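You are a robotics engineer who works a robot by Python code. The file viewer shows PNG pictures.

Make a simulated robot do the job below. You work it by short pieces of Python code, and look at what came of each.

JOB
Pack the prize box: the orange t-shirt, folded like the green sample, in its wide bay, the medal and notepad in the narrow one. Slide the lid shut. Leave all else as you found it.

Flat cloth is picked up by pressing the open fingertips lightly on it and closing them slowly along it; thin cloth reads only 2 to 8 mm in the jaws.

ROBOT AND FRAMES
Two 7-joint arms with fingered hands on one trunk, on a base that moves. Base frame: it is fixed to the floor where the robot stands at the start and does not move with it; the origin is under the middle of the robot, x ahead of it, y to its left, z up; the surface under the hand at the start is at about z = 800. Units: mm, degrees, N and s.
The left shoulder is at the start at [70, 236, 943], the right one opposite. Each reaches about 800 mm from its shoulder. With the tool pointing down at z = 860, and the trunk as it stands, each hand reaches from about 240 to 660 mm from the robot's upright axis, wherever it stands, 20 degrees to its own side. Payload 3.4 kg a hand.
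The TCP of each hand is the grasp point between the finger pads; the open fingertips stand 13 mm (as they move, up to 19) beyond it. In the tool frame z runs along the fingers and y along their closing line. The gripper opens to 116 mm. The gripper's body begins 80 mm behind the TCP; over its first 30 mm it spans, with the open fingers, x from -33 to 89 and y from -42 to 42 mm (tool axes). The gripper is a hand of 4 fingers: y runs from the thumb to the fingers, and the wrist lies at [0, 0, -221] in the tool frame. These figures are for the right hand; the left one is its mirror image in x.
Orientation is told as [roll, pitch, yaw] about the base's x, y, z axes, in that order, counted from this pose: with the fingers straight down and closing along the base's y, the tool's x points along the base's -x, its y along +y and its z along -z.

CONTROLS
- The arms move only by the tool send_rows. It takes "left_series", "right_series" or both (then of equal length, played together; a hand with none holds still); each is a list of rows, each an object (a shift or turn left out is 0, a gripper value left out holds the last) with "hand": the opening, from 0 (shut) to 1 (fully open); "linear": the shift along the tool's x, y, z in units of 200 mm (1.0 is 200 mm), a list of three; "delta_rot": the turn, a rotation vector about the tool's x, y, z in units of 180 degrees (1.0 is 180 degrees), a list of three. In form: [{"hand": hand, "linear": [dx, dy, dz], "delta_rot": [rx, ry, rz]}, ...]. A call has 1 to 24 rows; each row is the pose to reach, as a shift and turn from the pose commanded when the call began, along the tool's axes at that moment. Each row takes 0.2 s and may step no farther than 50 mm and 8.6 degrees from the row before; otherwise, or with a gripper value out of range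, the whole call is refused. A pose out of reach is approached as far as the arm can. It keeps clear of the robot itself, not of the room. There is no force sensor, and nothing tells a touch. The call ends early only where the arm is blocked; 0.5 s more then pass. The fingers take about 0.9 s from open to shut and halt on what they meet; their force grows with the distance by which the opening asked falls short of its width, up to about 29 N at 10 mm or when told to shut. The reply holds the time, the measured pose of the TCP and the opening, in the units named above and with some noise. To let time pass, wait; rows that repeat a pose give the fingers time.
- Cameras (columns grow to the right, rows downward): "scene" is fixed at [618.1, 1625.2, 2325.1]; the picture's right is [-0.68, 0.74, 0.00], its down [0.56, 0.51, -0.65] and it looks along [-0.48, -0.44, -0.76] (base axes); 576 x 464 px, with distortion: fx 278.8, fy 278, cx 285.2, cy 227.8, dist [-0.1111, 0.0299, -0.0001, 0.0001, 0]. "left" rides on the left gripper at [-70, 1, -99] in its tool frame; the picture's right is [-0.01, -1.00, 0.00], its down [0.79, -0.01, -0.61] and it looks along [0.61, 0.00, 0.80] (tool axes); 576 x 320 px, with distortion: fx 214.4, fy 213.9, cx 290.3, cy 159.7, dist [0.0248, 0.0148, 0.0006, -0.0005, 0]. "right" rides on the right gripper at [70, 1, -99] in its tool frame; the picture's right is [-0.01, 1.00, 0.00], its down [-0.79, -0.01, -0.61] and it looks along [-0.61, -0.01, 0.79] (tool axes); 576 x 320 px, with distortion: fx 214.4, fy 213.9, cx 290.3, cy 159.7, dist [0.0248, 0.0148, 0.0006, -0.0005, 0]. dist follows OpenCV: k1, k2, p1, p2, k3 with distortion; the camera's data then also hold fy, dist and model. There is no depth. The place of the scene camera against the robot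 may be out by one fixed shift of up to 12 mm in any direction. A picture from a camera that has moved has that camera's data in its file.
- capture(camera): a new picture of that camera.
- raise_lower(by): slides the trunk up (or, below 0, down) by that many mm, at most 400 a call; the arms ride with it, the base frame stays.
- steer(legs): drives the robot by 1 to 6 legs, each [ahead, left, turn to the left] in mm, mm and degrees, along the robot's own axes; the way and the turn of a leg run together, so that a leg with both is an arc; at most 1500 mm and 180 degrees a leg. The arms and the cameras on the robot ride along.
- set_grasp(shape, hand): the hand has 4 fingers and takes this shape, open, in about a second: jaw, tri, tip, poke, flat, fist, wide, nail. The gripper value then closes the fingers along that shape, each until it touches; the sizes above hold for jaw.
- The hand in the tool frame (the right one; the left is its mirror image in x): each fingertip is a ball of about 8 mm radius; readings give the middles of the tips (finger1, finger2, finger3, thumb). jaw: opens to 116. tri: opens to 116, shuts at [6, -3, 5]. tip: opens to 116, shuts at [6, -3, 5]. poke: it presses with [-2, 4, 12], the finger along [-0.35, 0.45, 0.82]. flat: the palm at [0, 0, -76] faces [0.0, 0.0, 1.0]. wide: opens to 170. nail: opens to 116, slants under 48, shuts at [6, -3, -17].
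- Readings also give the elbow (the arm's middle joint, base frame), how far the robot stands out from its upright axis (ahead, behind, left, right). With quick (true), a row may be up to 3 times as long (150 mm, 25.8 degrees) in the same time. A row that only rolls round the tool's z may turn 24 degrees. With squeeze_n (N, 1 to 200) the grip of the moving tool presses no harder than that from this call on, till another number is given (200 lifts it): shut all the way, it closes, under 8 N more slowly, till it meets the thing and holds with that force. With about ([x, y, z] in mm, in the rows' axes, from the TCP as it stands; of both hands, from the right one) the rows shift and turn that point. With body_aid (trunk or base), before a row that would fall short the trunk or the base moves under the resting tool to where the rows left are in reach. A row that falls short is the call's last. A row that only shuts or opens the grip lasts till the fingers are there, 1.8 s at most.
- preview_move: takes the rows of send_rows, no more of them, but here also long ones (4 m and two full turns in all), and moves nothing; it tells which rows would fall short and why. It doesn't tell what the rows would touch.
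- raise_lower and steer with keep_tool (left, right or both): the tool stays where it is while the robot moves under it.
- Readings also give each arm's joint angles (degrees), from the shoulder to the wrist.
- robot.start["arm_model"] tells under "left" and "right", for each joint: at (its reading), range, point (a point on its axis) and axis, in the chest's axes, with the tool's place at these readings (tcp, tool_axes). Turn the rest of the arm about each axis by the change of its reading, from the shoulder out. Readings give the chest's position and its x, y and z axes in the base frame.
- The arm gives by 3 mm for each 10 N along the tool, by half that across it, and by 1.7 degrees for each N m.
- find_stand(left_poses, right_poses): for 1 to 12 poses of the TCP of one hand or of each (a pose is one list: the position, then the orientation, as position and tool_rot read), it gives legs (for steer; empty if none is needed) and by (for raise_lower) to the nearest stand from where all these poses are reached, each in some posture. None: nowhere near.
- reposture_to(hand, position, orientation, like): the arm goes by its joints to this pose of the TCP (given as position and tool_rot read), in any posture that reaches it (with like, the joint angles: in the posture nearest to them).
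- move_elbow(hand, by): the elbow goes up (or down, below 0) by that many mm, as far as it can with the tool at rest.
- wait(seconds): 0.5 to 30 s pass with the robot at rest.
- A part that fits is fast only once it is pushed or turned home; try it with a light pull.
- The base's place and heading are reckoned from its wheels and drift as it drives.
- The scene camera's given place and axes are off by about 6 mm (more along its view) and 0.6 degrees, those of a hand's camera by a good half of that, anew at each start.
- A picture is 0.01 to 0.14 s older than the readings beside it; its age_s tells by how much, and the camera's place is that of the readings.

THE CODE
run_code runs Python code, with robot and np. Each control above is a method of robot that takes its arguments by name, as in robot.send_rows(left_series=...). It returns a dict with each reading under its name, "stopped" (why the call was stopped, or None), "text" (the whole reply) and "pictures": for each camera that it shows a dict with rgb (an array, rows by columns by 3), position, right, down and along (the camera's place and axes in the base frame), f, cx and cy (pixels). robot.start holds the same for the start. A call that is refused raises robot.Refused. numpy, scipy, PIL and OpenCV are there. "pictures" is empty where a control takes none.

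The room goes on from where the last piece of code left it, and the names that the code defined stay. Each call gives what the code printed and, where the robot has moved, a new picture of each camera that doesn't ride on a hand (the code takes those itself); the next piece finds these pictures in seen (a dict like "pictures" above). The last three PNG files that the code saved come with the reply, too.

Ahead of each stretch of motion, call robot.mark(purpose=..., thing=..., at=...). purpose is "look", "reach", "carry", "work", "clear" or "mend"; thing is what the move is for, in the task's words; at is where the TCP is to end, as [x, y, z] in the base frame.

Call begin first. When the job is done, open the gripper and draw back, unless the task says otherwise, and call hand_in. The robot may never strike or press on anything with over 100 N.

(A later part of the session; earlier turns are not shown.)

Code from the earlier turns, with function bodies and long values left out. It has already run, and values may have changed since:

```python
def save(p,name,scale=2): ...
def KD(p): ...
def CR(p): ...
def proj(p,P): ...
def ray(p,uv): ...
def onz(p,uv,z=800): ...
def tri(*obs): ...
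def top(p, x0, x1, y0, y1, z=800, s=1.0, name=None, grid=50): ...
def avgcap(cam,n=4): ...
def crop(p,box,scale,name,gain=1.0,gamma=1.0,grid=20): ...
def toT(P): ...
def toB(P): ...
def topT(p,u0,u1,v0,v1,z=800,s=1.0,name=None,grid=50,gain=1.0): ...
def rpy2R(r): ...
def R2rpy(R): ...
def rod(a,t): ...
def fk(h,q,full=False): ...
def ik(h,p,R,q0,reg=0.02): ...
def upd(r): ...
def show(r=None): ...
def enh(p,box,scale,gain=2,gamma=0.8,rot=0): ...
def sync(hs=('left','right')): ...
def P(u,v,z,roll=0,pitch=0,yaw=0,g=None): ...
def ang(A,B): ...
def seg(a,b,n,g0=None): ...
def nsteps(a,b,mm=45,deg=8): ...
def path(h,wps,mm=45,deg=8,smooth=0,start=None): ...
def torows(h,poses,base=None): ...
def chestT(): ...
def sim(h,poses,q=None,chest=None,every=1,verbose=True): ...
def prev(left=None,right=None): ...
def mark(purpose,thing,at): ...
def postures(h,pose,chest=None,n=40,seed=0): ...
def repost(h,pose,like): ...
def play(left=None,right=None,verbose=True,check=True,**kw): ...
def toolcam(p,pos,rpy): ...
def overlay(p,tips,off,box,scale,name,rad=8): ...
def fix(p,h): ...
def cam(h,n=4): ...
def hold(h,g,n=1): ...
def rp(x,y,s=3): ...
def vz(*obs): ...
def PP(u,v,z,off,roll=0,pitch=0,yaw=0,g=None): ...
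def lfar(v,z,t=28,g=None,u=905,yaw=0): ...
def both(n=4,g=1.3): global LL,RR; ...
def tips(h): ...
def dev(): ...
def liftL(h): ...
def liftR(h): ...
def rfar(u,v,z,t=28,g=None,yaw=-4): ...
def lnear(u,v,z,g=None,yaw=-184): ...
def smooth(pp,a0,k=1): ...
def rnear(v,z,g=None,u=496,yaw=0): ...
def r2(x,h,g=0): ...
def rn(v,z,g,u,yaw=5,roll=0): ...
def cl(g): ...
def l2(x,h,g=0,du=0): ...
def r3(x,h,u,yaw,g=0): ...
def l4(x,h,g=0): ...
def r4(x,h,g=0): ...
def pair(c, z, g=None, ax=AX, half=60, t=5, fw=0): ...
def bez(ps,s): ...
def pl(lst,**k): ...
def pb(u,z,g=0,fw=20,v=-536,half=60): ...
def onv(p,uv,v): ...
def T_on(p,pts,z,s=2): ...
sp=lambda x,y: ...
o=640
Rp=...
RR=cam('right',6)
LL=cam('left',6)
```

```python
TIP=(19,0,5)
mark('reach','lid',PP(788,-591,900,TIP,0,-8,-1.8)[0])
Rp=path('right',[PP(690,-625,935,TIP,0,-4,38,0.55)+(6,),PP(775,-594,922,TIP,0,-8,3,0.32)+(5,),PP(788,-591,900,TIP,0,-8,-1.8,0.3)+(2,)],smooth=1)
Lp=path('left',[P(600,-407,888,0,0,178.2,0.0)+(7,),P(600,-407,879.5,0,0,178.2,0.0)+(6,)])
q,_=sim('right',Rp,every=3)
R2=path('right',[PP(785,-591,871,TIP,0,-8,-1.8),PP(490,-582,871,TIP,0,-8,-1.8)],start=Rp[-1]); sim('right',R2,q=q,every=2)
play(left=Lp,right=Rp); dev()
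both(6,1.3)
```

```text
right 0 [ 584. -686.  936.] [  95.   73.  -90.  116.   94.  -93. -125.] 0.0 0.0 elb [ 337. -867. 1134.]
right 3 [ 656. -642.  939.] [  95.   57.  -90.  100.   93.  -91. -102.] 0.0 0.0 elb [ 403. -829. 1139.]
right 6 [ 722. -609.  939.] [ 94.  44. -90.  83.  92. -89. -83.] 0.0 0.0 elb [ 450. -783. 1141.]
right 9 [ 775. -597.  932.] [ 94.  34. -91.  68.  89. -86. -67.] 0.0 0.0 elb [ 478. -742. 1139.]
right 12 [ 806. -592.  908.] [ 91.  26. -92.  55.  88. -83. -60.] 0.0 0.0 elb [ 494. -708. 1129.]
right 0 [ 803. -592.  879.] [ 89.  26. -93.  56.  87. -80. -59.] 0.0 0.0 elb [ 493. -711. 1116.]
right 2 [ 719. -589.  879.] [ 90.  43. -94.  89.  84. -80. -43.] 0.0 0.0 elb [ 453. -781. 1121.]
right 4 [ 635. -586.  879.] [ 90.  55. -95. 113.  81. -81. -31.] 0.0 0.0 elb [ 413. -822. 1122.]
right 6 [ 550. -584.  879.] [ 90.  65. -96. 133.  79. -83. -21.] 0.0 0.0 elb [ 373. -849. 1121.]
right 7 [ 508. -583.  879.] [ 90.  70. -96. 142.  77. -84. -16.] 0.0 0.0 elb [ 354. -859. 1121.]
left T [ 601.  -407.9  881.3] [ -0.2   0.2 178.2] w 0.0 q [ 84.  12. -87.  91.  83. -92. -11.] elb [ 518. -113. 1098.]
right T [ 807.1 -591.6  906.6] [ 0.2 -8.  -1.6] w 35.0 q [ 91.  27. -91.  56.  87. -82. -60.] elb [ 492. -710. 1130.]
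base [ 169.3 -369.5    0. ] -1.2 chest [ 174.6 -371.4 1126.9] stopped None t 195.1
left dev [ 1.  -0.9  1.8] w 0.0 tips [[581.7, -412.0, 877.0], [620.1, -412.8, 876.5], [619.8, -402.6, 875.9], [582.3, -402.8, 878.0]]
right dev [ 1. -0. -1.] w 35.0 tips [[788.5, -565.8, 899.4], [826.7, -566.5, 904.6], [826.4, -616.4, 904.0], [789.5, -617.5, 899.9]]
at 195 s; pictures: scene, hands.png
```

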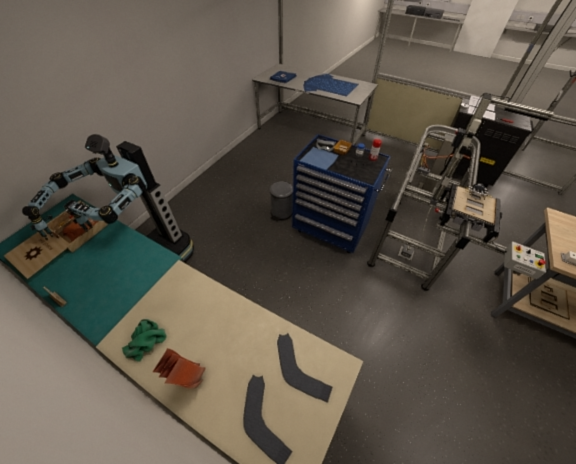

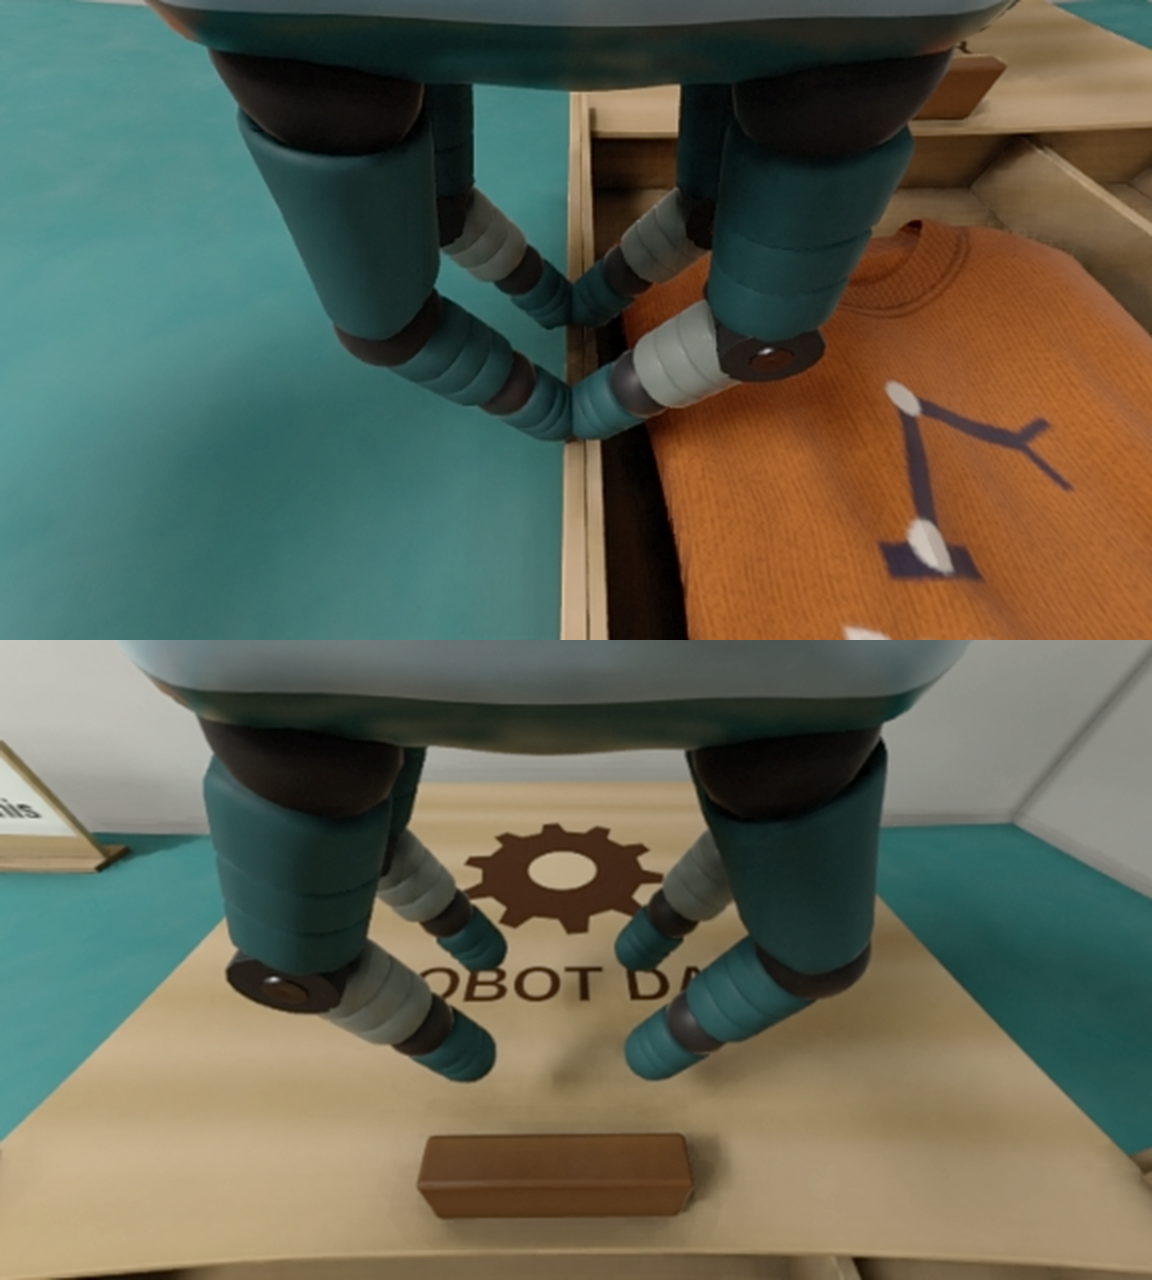

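```python
print('handle top',T_on(RR,[(428,1136-o),(685,1134-o),(418,1186-o),(693,1183-o)],881))
print('handle base',T_on(RR,[(437,1217-o),(680,1214-o)],859))
print('lid front edge',T_on(RR,[(100,1266-o),(560,1248-o),(1000,1260-o)],859))
print('lid sides',T_on(RR,[(5,1138-o),(225,895-o),(880,895-o),(1135,1155-o)],859))
print('lid back',T_on(RR,[(450,782-o),(680,781-o)],859))
print(toT(RR['position']))
R_open=RR; L_open=LL
```

```text
handle top [[ 775.4 -556.1  881. ]
 [ 773.4 -624.7  881. ]
 [ 763.2 -556.3  881. ]
 [ 761.4 -623.8  881. ]]
handle base [[ 762.3 -556.3  859. ]
 [ 760.5 -624.2  859. ]]
lid front edge [[ 757.3 -474.3  859. ]
 [ 753.7 -590.5  859. ]
 [ 749.9 -702.5  859. ]]
lid sides [[ 792.8 -423.3  859. ]
 [ 918.5 -417.9  859. ]
 [ 904.9 -759.7  859. ]
 [ 775.6 -758.4  859. ]]
lid back [[1062.7 -510.8  859. ]
 [1056.6 -688.4  859. ]]
[ 725.27619723 -592.89029828  995.29708   ]
at 195 s; pictures: none, as the robot has not moved
```

```python
def LP(u,z=871.5):
    s=np.clip((783-u)/290,0,1)
    return PP(u,-590+(783-u)*0.0314,z,TIP,0,-8+6*s,-1.8,0.3)
mark('reach','lid',LP(786)[0])
Rp=[LP(788,885),LP(787,873)]
play(right=Rp,verbose=False)
mark('work','lid',LP(490)[0])
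Rp=[LP(u) for u in(781,772,758,742,730)]
play(right=Rp); dev()
both(4,1.3)
```

```text
left T [ 601.  -407.9  881.3] [ -0.2   0.2 178.2] w 0.0 q [ 83.  12. -87.  91.  83. -92. -11.] elb [ 518. -113. 1099.]
right T [ 749.2 -589.2  877.8] [ 0.1 -6.9 -2. ] w 32.5 q [ 88.  38. -93.  78.  85. -81. -48.] elb [ 468. -758. 1121.]
base [ 169.3 -369.5    0. ] -1.2 chest [ 174.5 -371.5 1129.2] stopped None t 197.8
left dev [ 1.  -0.9  1.8] w 0.0 tips [[581.7, -412.0, 877.0], [620.1, -412.8, 876.5], [619.8, -402.6, 875.9], [582.3, -402.8, 878.0]]
right dev [ 0.9 -0.3 -0.9] w 32.5 tips [[730.6, -563.3, 871.0], [768.9, -564.3, 875.4], [767.5, -615.7, 875.5], [730.7, -613.6, 870.0]]
at 198 s; pictures: scene, hands.png
```

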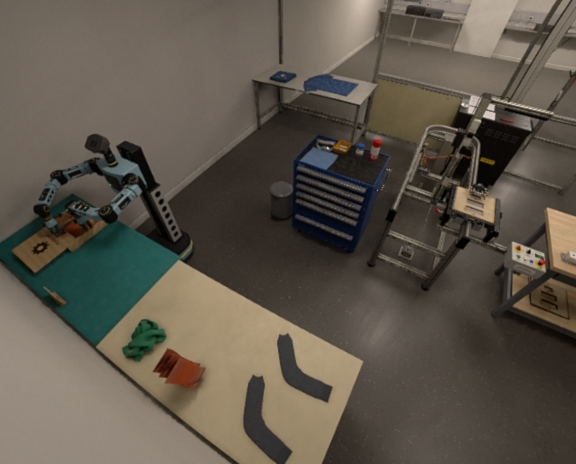

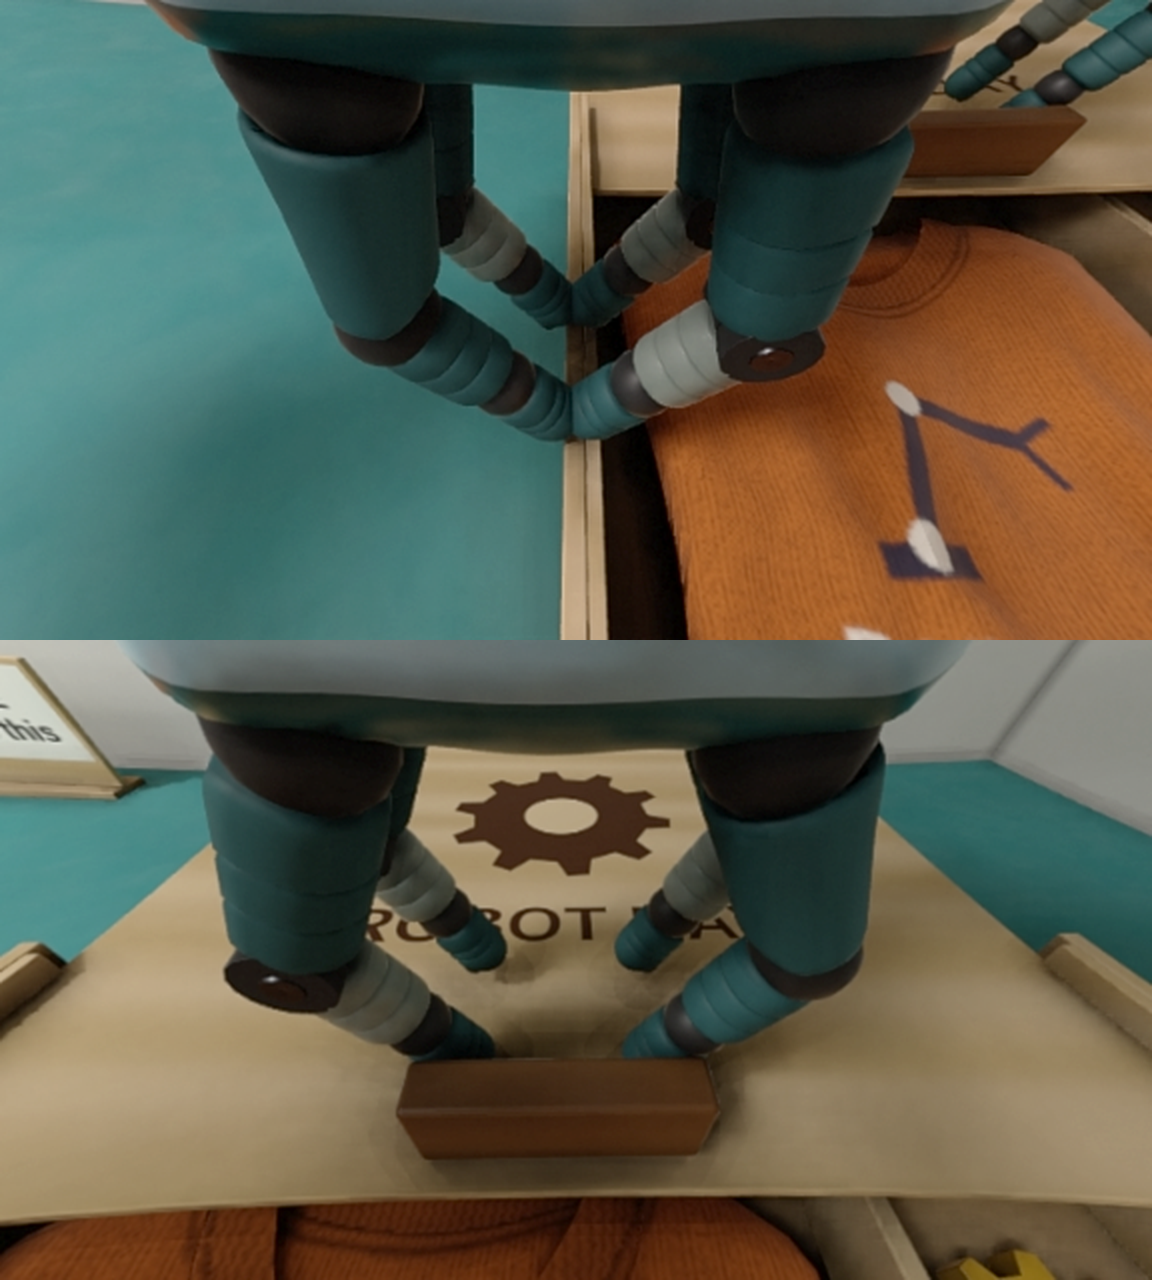

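```python
Rp=[LP(u) for u in(718,698,672,644,616,588,562,540,522,510,504)]
play(right=Rp); dev()
both(6,1.3)
```

```text
left T [ 601.  -408.   881.3] [ -0.2   0.2 178.2] w 0.0 q [ 84.  12. -87.  91.  84. -92. -12.] elb [ 519. -114. 1097.]
right T [ 524.1 -581.8  876.5] [ 0.2 -2.4 -1.8] w 35.3 q [ 90.  66. -96. 134.  84. -85. -21.] elb [ 369. -849. 1123.]
base [ 169.3 -369.5    0. ] -1.2 chest [ 173.8 -371.8 1125.7] stopped None t 200.7
left dev [ 1.  -1.   1.8] w 0.0 tips [[581.7, -412.0, 877.0], [620.1, -412.9, 876.5], [619.8, -402.7, 875.9], [582.3, -402.9, 878.0]]
right dev [ 1.4  0.  -0.7] w 35.3 tips [[505.7, -554.9, 870.2], [543.5, -556.8, 872.7], [542.3, -608.2, 872.7], [504.7, -607.5, 870.7]]
at 201 s; pictures: scene, hands.png
```

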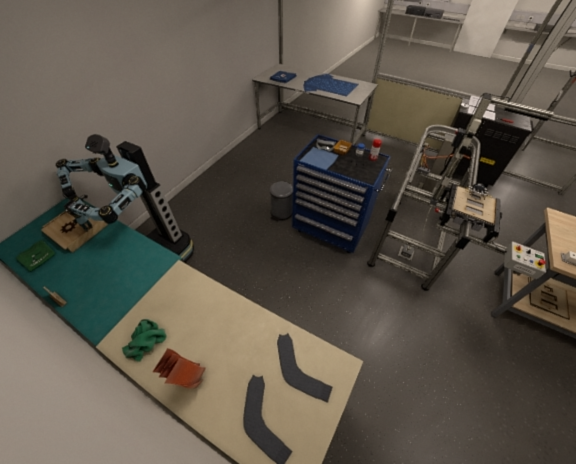

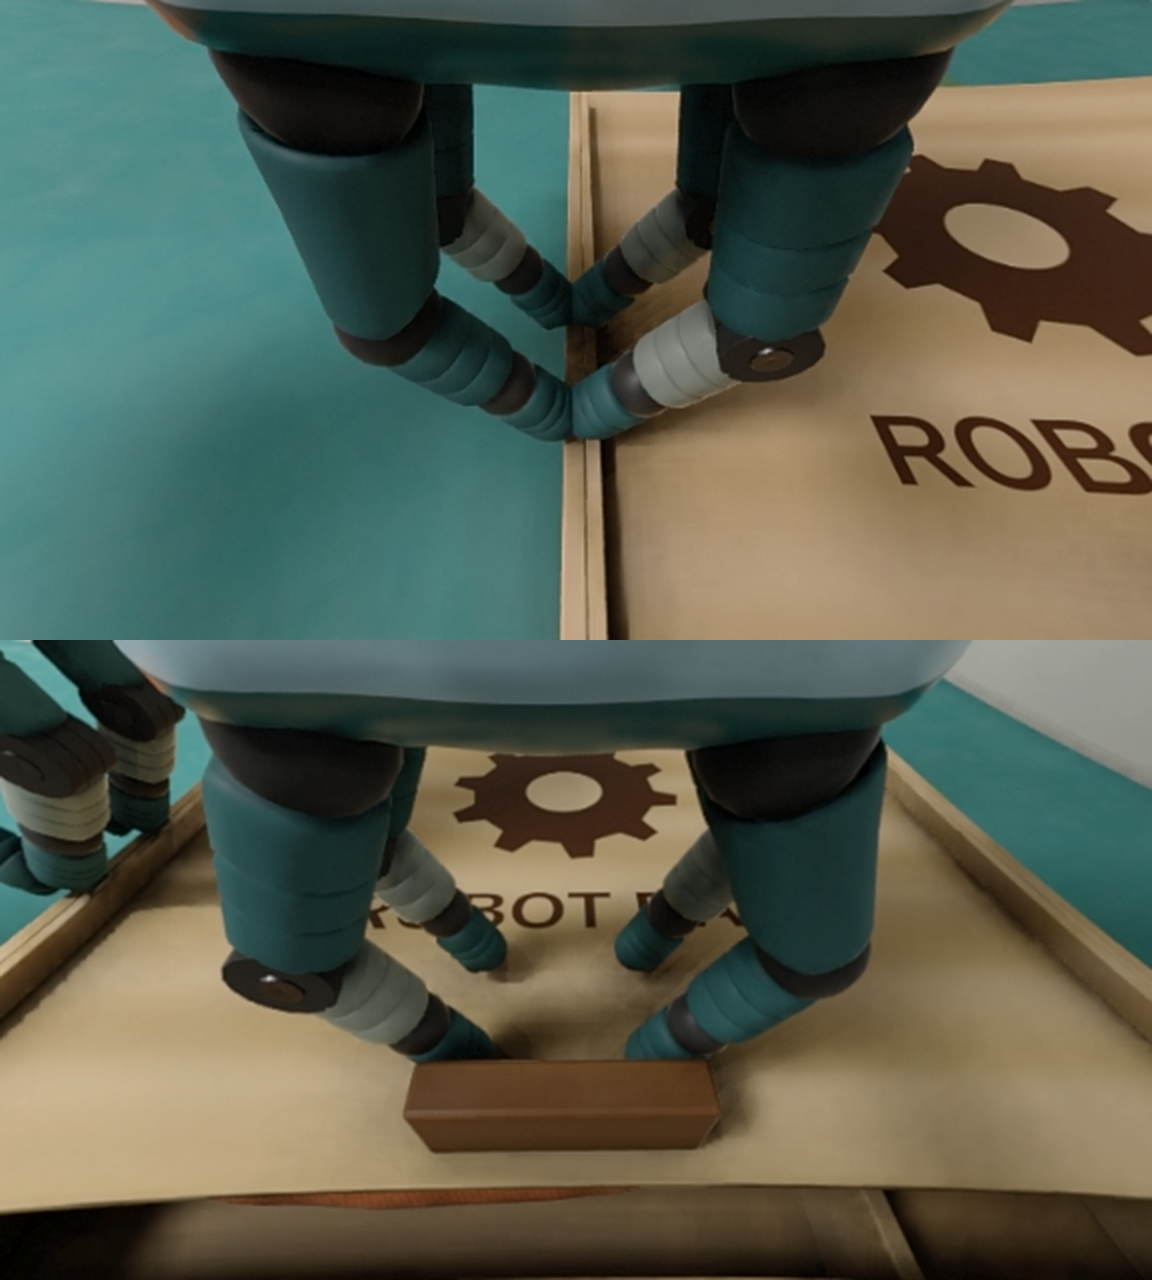

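```python
print('lid front edge',T_on(RR,[(100,1207-o),(560,1185-o),(1000,1192-o)],859))
print('front wall top inner',T_on(RR,[(450,1278-o),(560,1277-o),(700,1277-o)],868))
print('handle top',T_on(RR,[(418,1063-o),(708,1061-o),(404,1112-o),(718,1110-o)],881))
print(toT(RR['position']))
enh(RR,(150,0,430,70),4,2.2,0.7,180).save('a.png')
```

```text
lid front edge [[ 477.8 -477.6  859. ]
 [ 475.9 -581.1  859. ]
 [ 472.4 -682.1  859. ]]
front wall top inner [[ 458.8 -559.5  868. ]
 [ 458.  -580.9  868. ]
 [ 457.2 -608.1  868. ]]
handle top [[ 498.  -549.1  881. ]
 [ 495.8 -616.4  881. ]
 [ 486.7 -548.4  881. ]
 [ 484.4 -615.7  881. ]]
[ 451.30798624 -583.07046246  973.02706   ]
at 201 s; pictures: a.png
```

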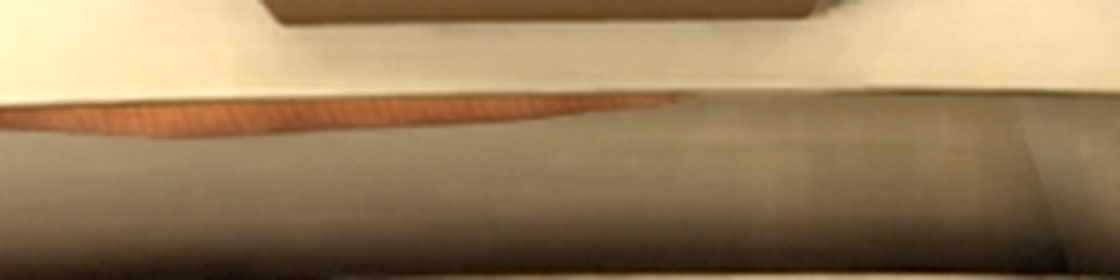

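```python
mark('work','lid',LP(485)[0])
Rp=[LP(u) for u in(497,491,487,485)]
play(right=Rp); dev()
both(6,1.3)
enh(RR,(150,10,430,110),4,1.5,0.8,180).save('a.png')
```

```text
left T [ 601.  -408.1  881.3] [ -0.2   0.2 178.2] w 0.0 q [ 84.  12. -87.  91.  84. -92. -12.] elb [ 519. -114. 1097.]
right T [ 505.6 -581.4  876.9] [-0.1 -1.9 -1.7] w 34.7 q [ 90.  68. -96. 138.  84. -85. -19.] elb [ 362. -853. 1123.]
base [ 169.3 -369.5    0. ] -1.2 chest [ 173.9 -371.7 1125.7] stopped None t 202.0
left dev [ 1.  -1.1  1.8] w 0.0 tips [[581.6, -412.1, 877.0], [620.0, -412.9, 876.5], [619.8, -402.8, 875.9], [582.2, -403.0, 878.0]]
right dev [ 1.7 -0.2 -0.3] w 34.7 tips [[486.2, -555.8, 871.2], [524.9, -556.4, 872.8], [523.7, -607.8, 873.1], [485.7, -606.5, 872.1]]
at 202 s; pictures: scene, hands.png, a.png
```

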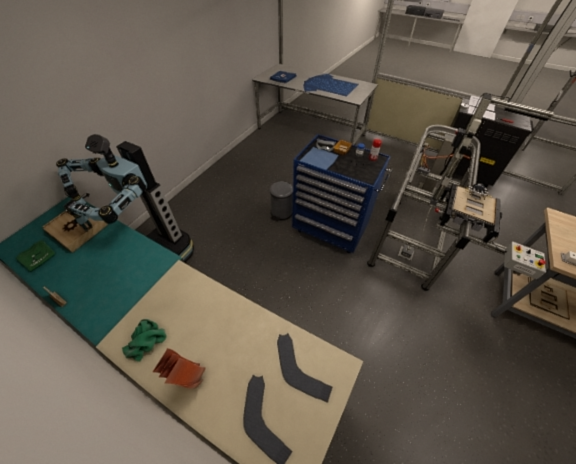

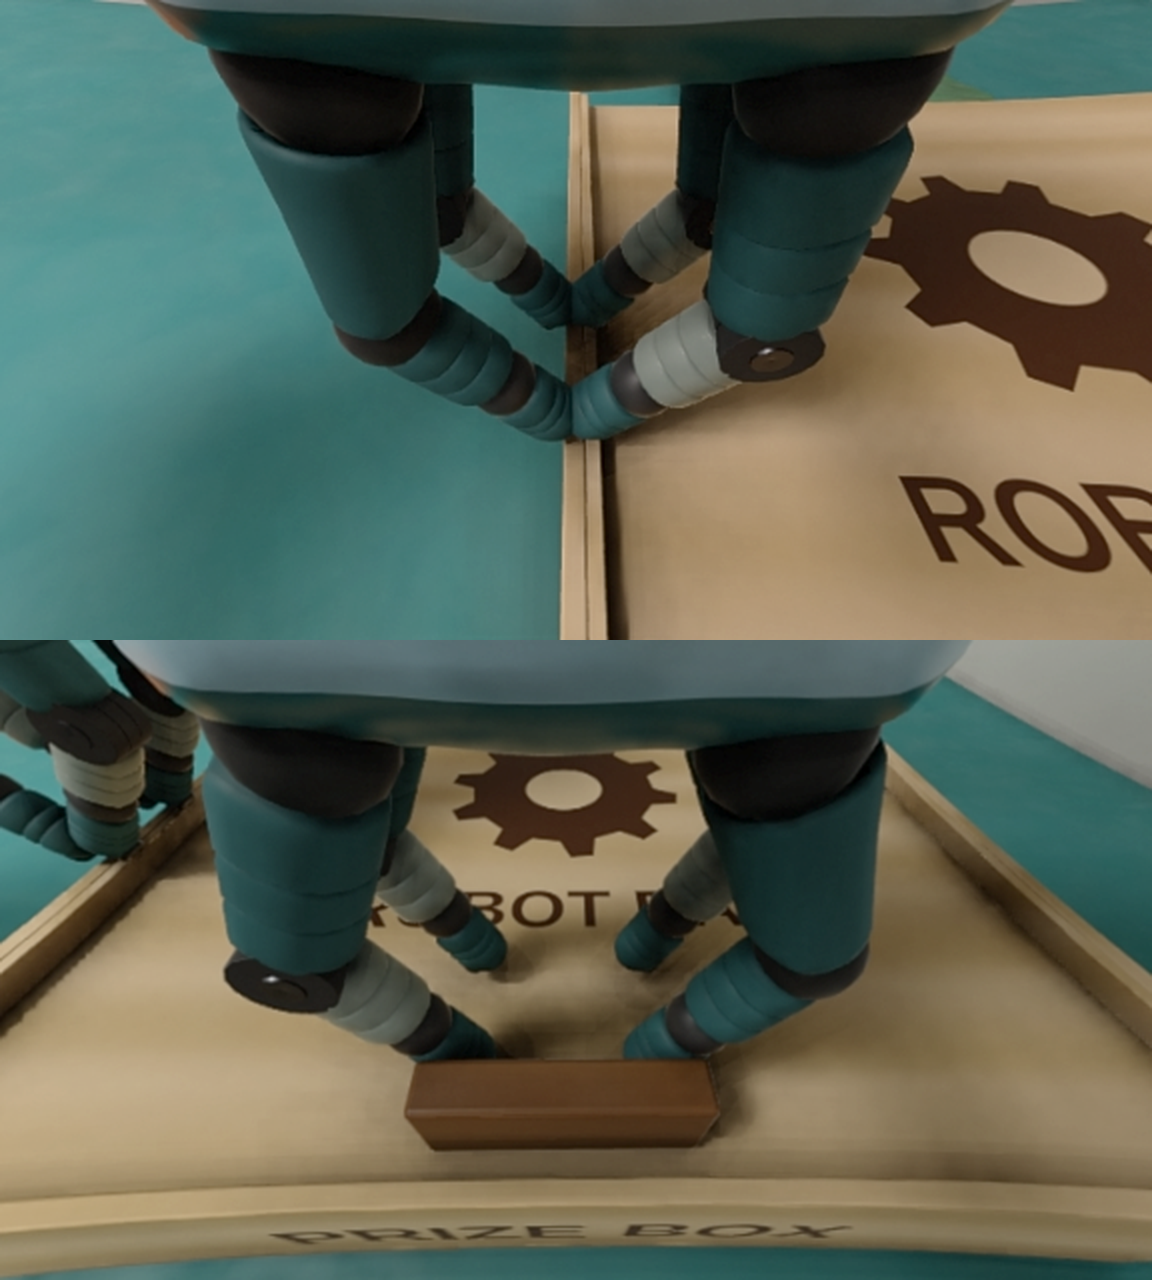

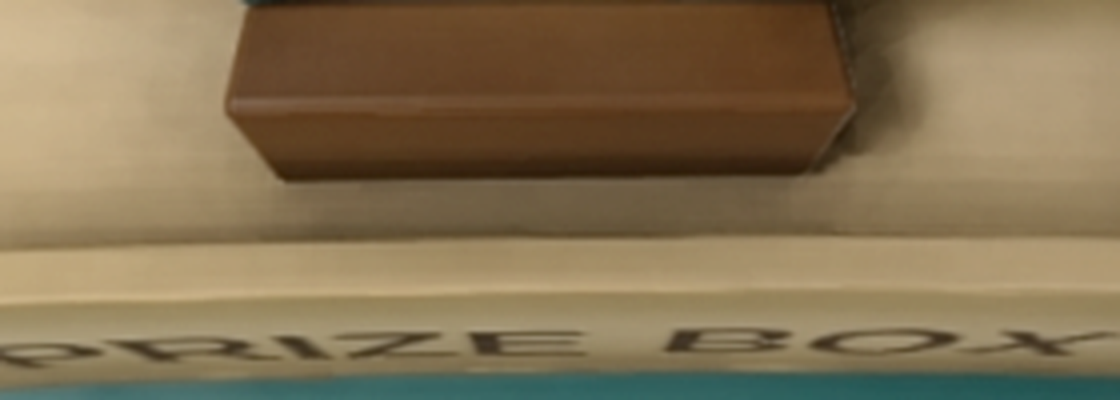

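```python
La=cam('left',8)
play(right=[LP(483)]); dev()
Lb=cam('left',8)
import cv2
def shift(a,b,box):
    x0,y0,x1,y1=box
    A=a['rgb'][y0:y1,x0:x1].astype(np.float32).mean(2); B=b['rgb'][y0:y1,x0:x1].astype(np.float32).mean(2)
    W=np.eye(2,3,dtype=np.float32); cc,W=cv2.findTransformECC(A,B,W,cv2.MOTION_TRANSLATION,(3,100,1e-5)); return np.round(W[:,2],2),round(cc,3)
print('lid print',shift(La,Lb,(10,20,135,100)),'rail end',shift(La,Lb,(276,268,300,277)))
RR=cam('right',6)
print('front wall top inner',T_on(RR,[(560,1178-o)],868))
enh(RR,(150,10,430,110),4,1.5,0.8,180).save('a.png')
enh(Lb,(220,230,330,300),10,1.2,0.9,180).save('b.png')
```

```text
left T [ 601.  -408.1  881.3] [ -0.2   0.1 178.2] w 0.0 q [ 84.  12. -87.  91.  84. -92. -12.] elb [ 519. -114. 1097.]
right T [ 504.7 -580.9  876.7] [-0.1 -1.9 -1.7] w 35.3 q [ 90.  68. -96. 138.  84. -86. -19.] elb [ 362. -853. 1123.]
base [ 169.4 -369.5    0. ] -1.2 chest [ 174.5 -371.8 1125.7] stopped None t 202.8
left dev [ 1.  -1.1  1.8] w 0.0 tips [[581.6, -412.1, 877.1], [620.0, -412.9, 876.4], [619.8, -402.8, 875.9], [582.2, -403.0, 878.1]]
right dev [ 2.9  0.2 -0.5] w 35.3 tips [[485.4, -555.3, 871.0], [524.0, -555.9, 872.6], [522.9, -607.3, 872.9], [484.6, -606.0, 872.3]]
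lid print (array([0.06, 0.08], dtype=float32), 0.999) rail end (array([0.04, 0.05], dtype=float32), 1.0)
front wall top inner [[ 456.1 -580.6  868. ]]
at 203 s; pictures: scene, a.png, b.png
```

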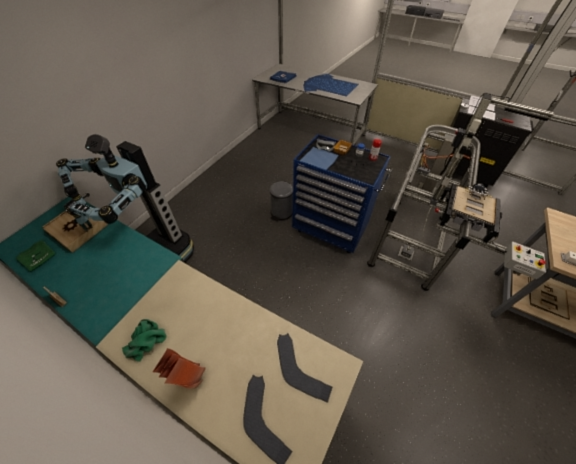

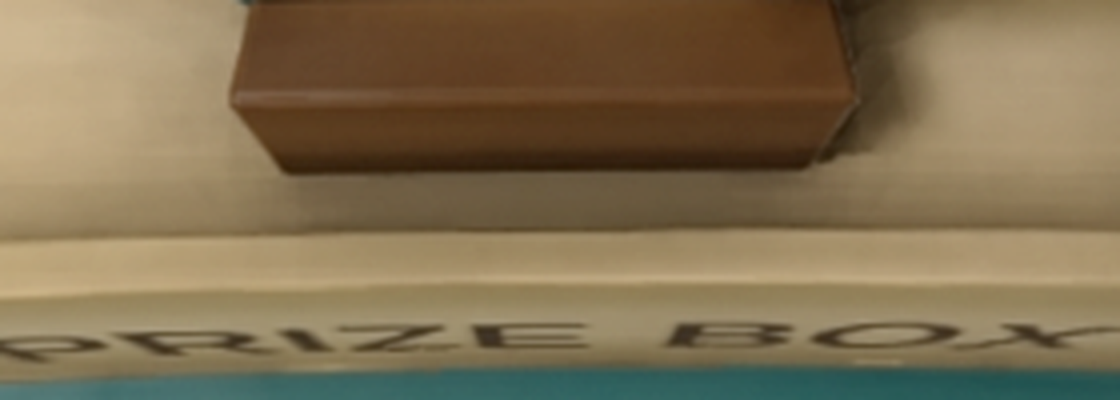

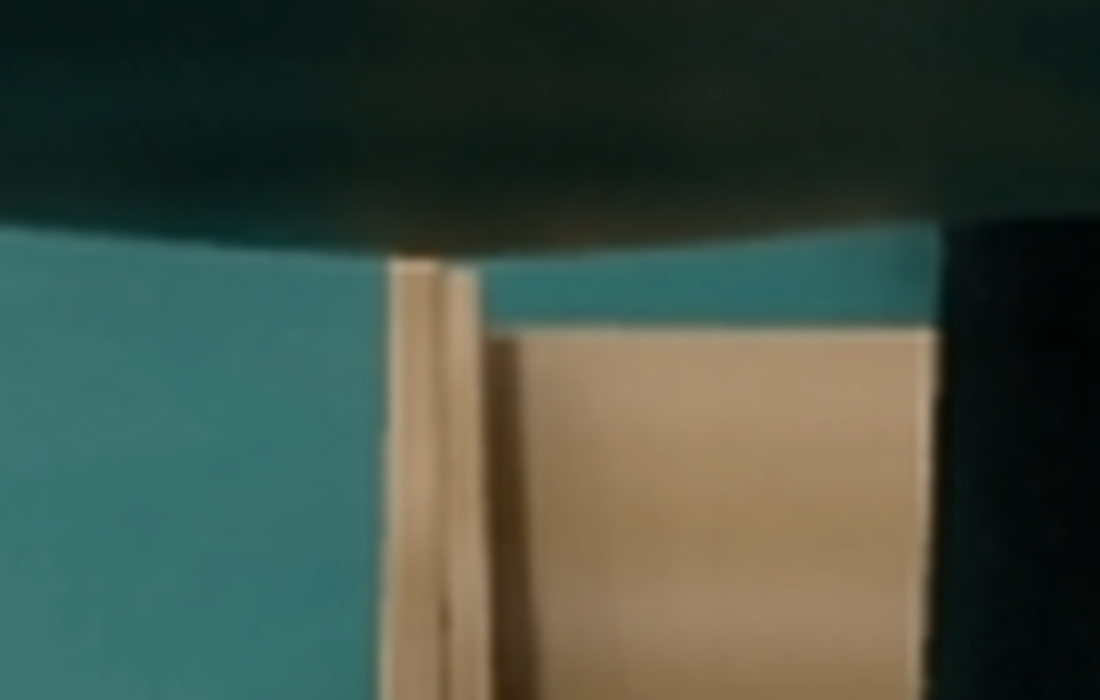

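```python
mark('clear','prize box',(545,-590,1010))
Rp=[LP(492,873)]+path('right',[PP(495,-581,905,TIP,0,-2,-1.8,0.3)+(2,),P(545,-590,1010,0,-10,-1.8,1.0)+(4,)],start=LP(492,873),smooth=0)
Lp=path('left',[P(600,-407,880,0,0,178.2,0.0)+(1,),P(599,-403,915,0,0,178.2,0.0)+(2,),P(560,-280,1010,0,5,178.2,1.0)+(4,)])
play(left=Lp,right=Rp)
both(6,1.3)
S=cam('scene',8)
topT(S,350,1150,-900,0,z=805,s=1.2,name='a.png',gain=1.2)
topT(RR,780,1100,-800,-450,z=815,s=3,name='b.png',gain=1.5)
```

```text
left T [ 561.1 -280.7 1009.8] [  0.    5.1 178.3] w 115.4 q [  97.   39.  -77.  119.   98. -101.  -10.] elb [ 476.   10. 1160.]
right T [ 546.2 -589.9 1009.2] [-0.1 -9.8 -1.6] w 115.4 q [105.  66. -84. 132.  99. -97. -23.] elb [ 364. -850. 1164.]
base [ 169.3 -369.5    0. ] -1.2 chest [ 174.  -371.4 1125.3] stopped None t 205.4
at 205 s; pictures: scene, hands.png, a.png, b.png
```

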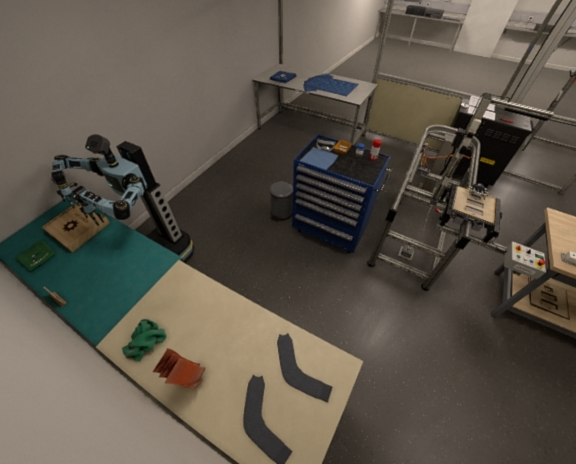

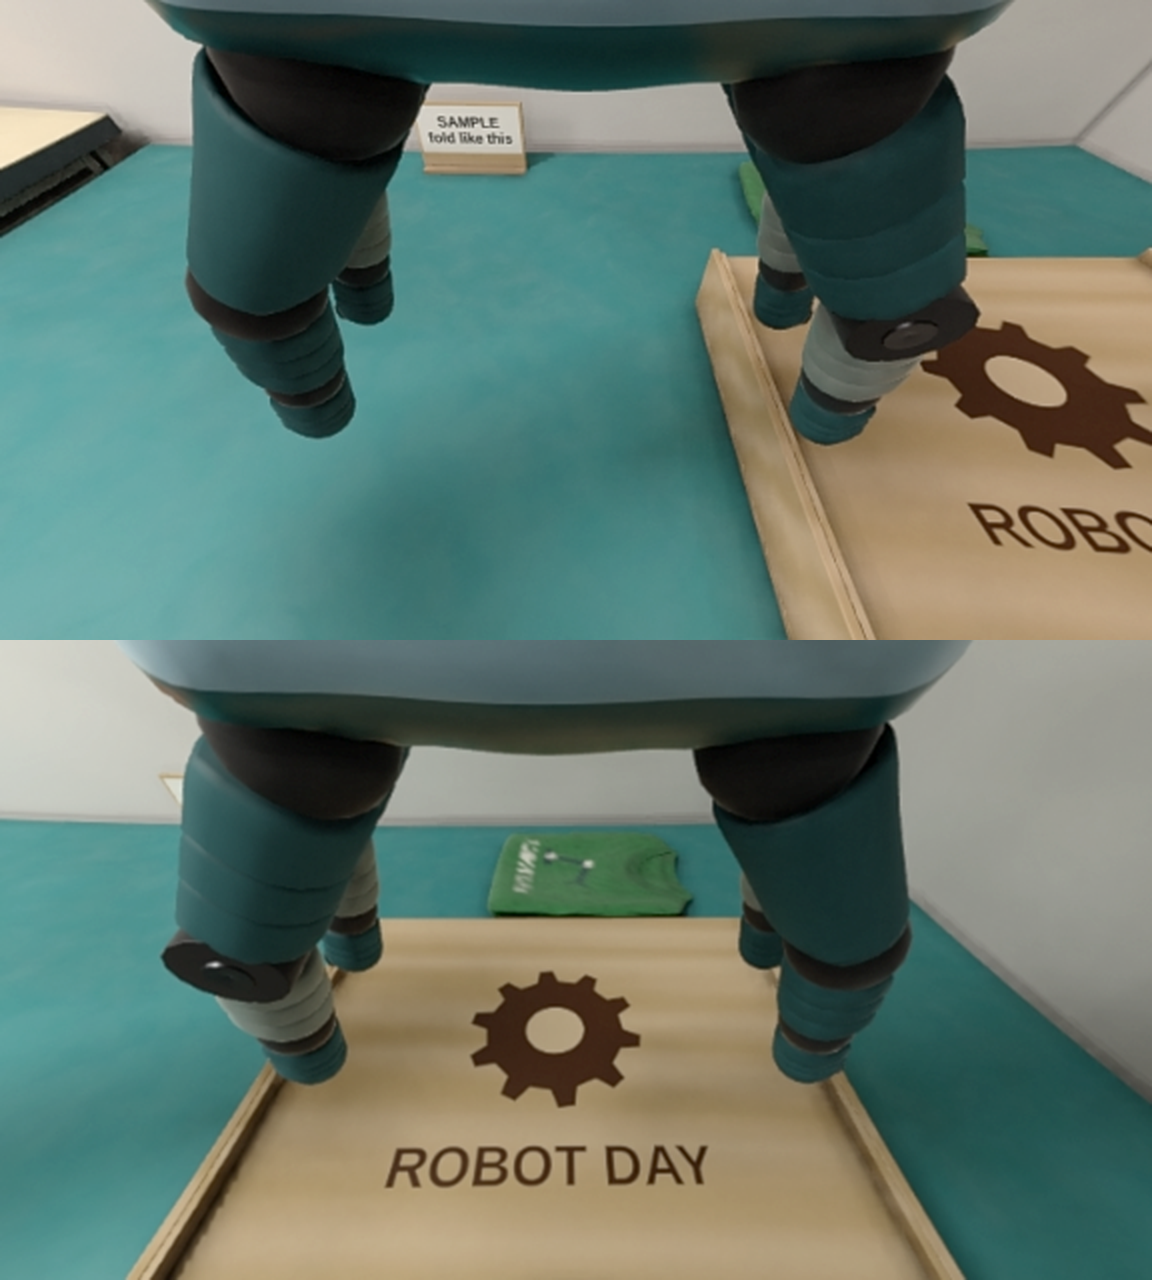

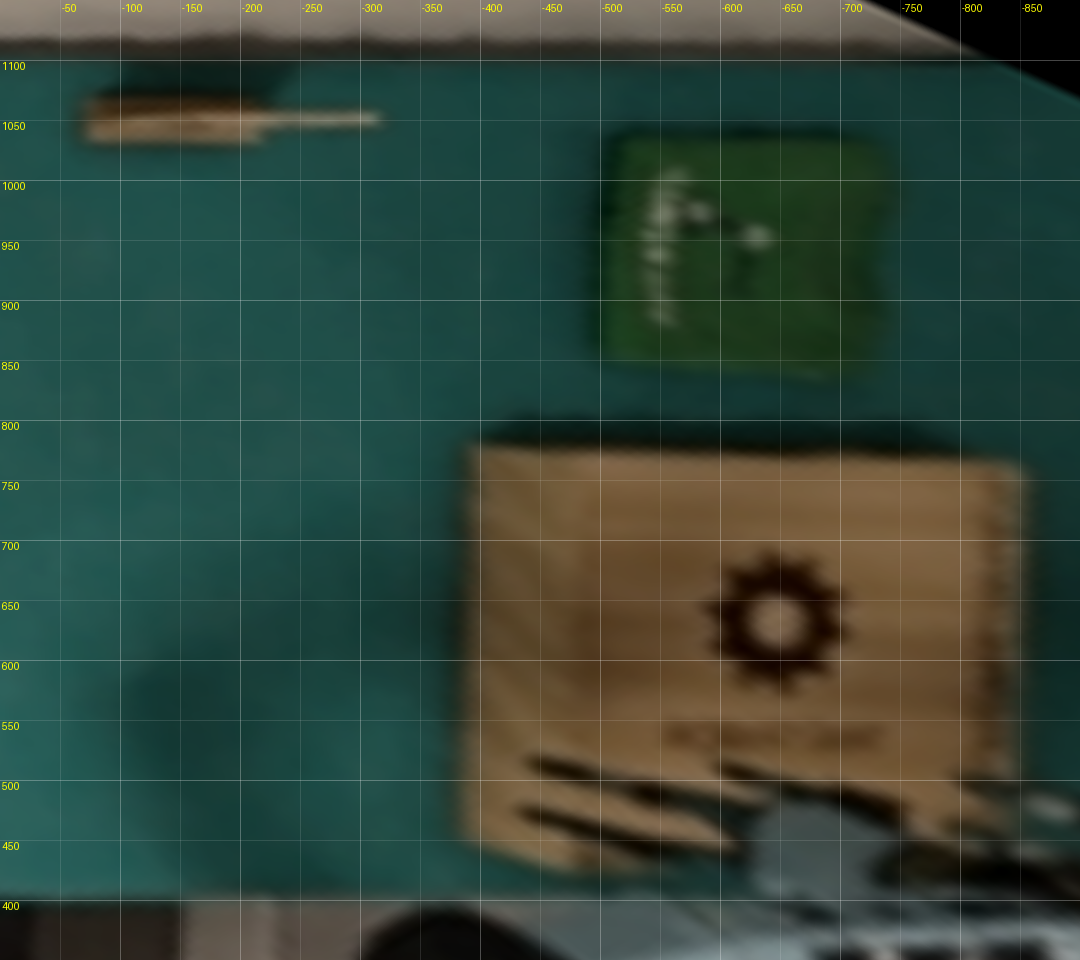

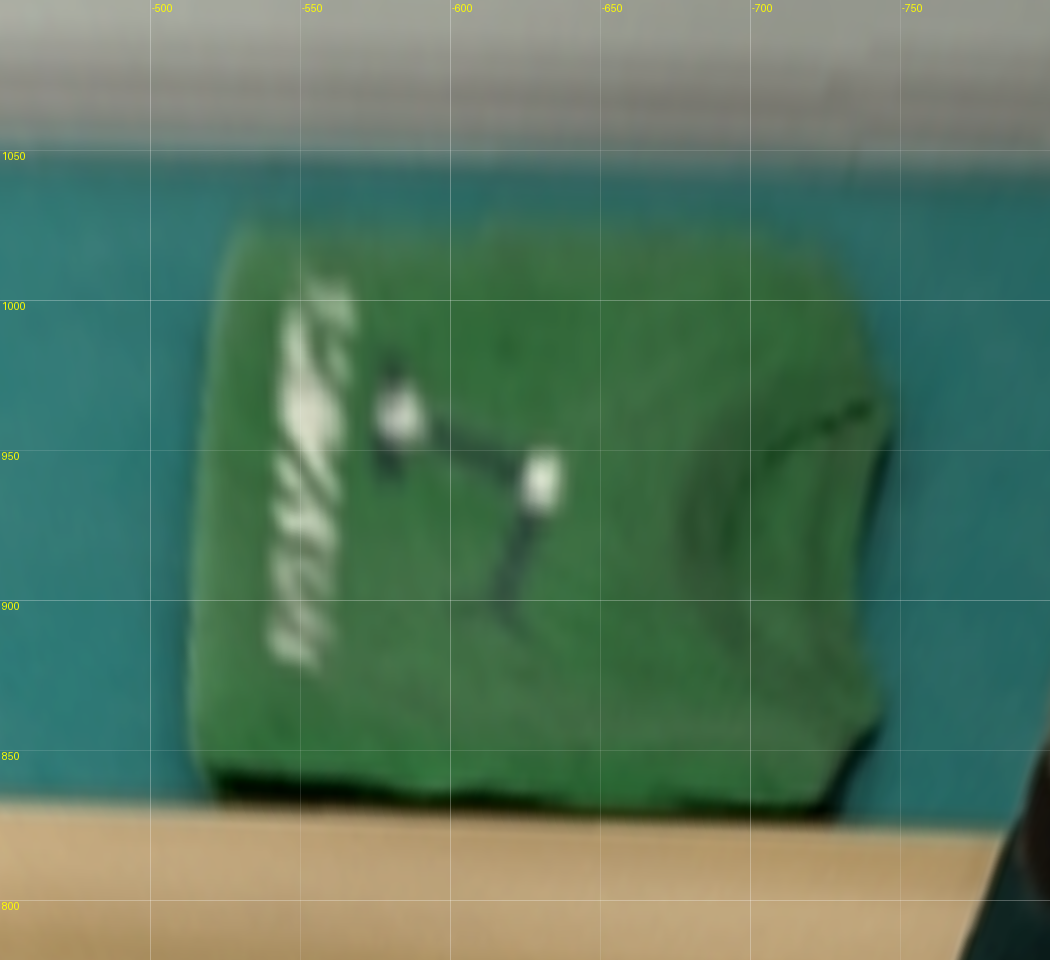

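Request:
hand_in()

```text
Handed in.
```

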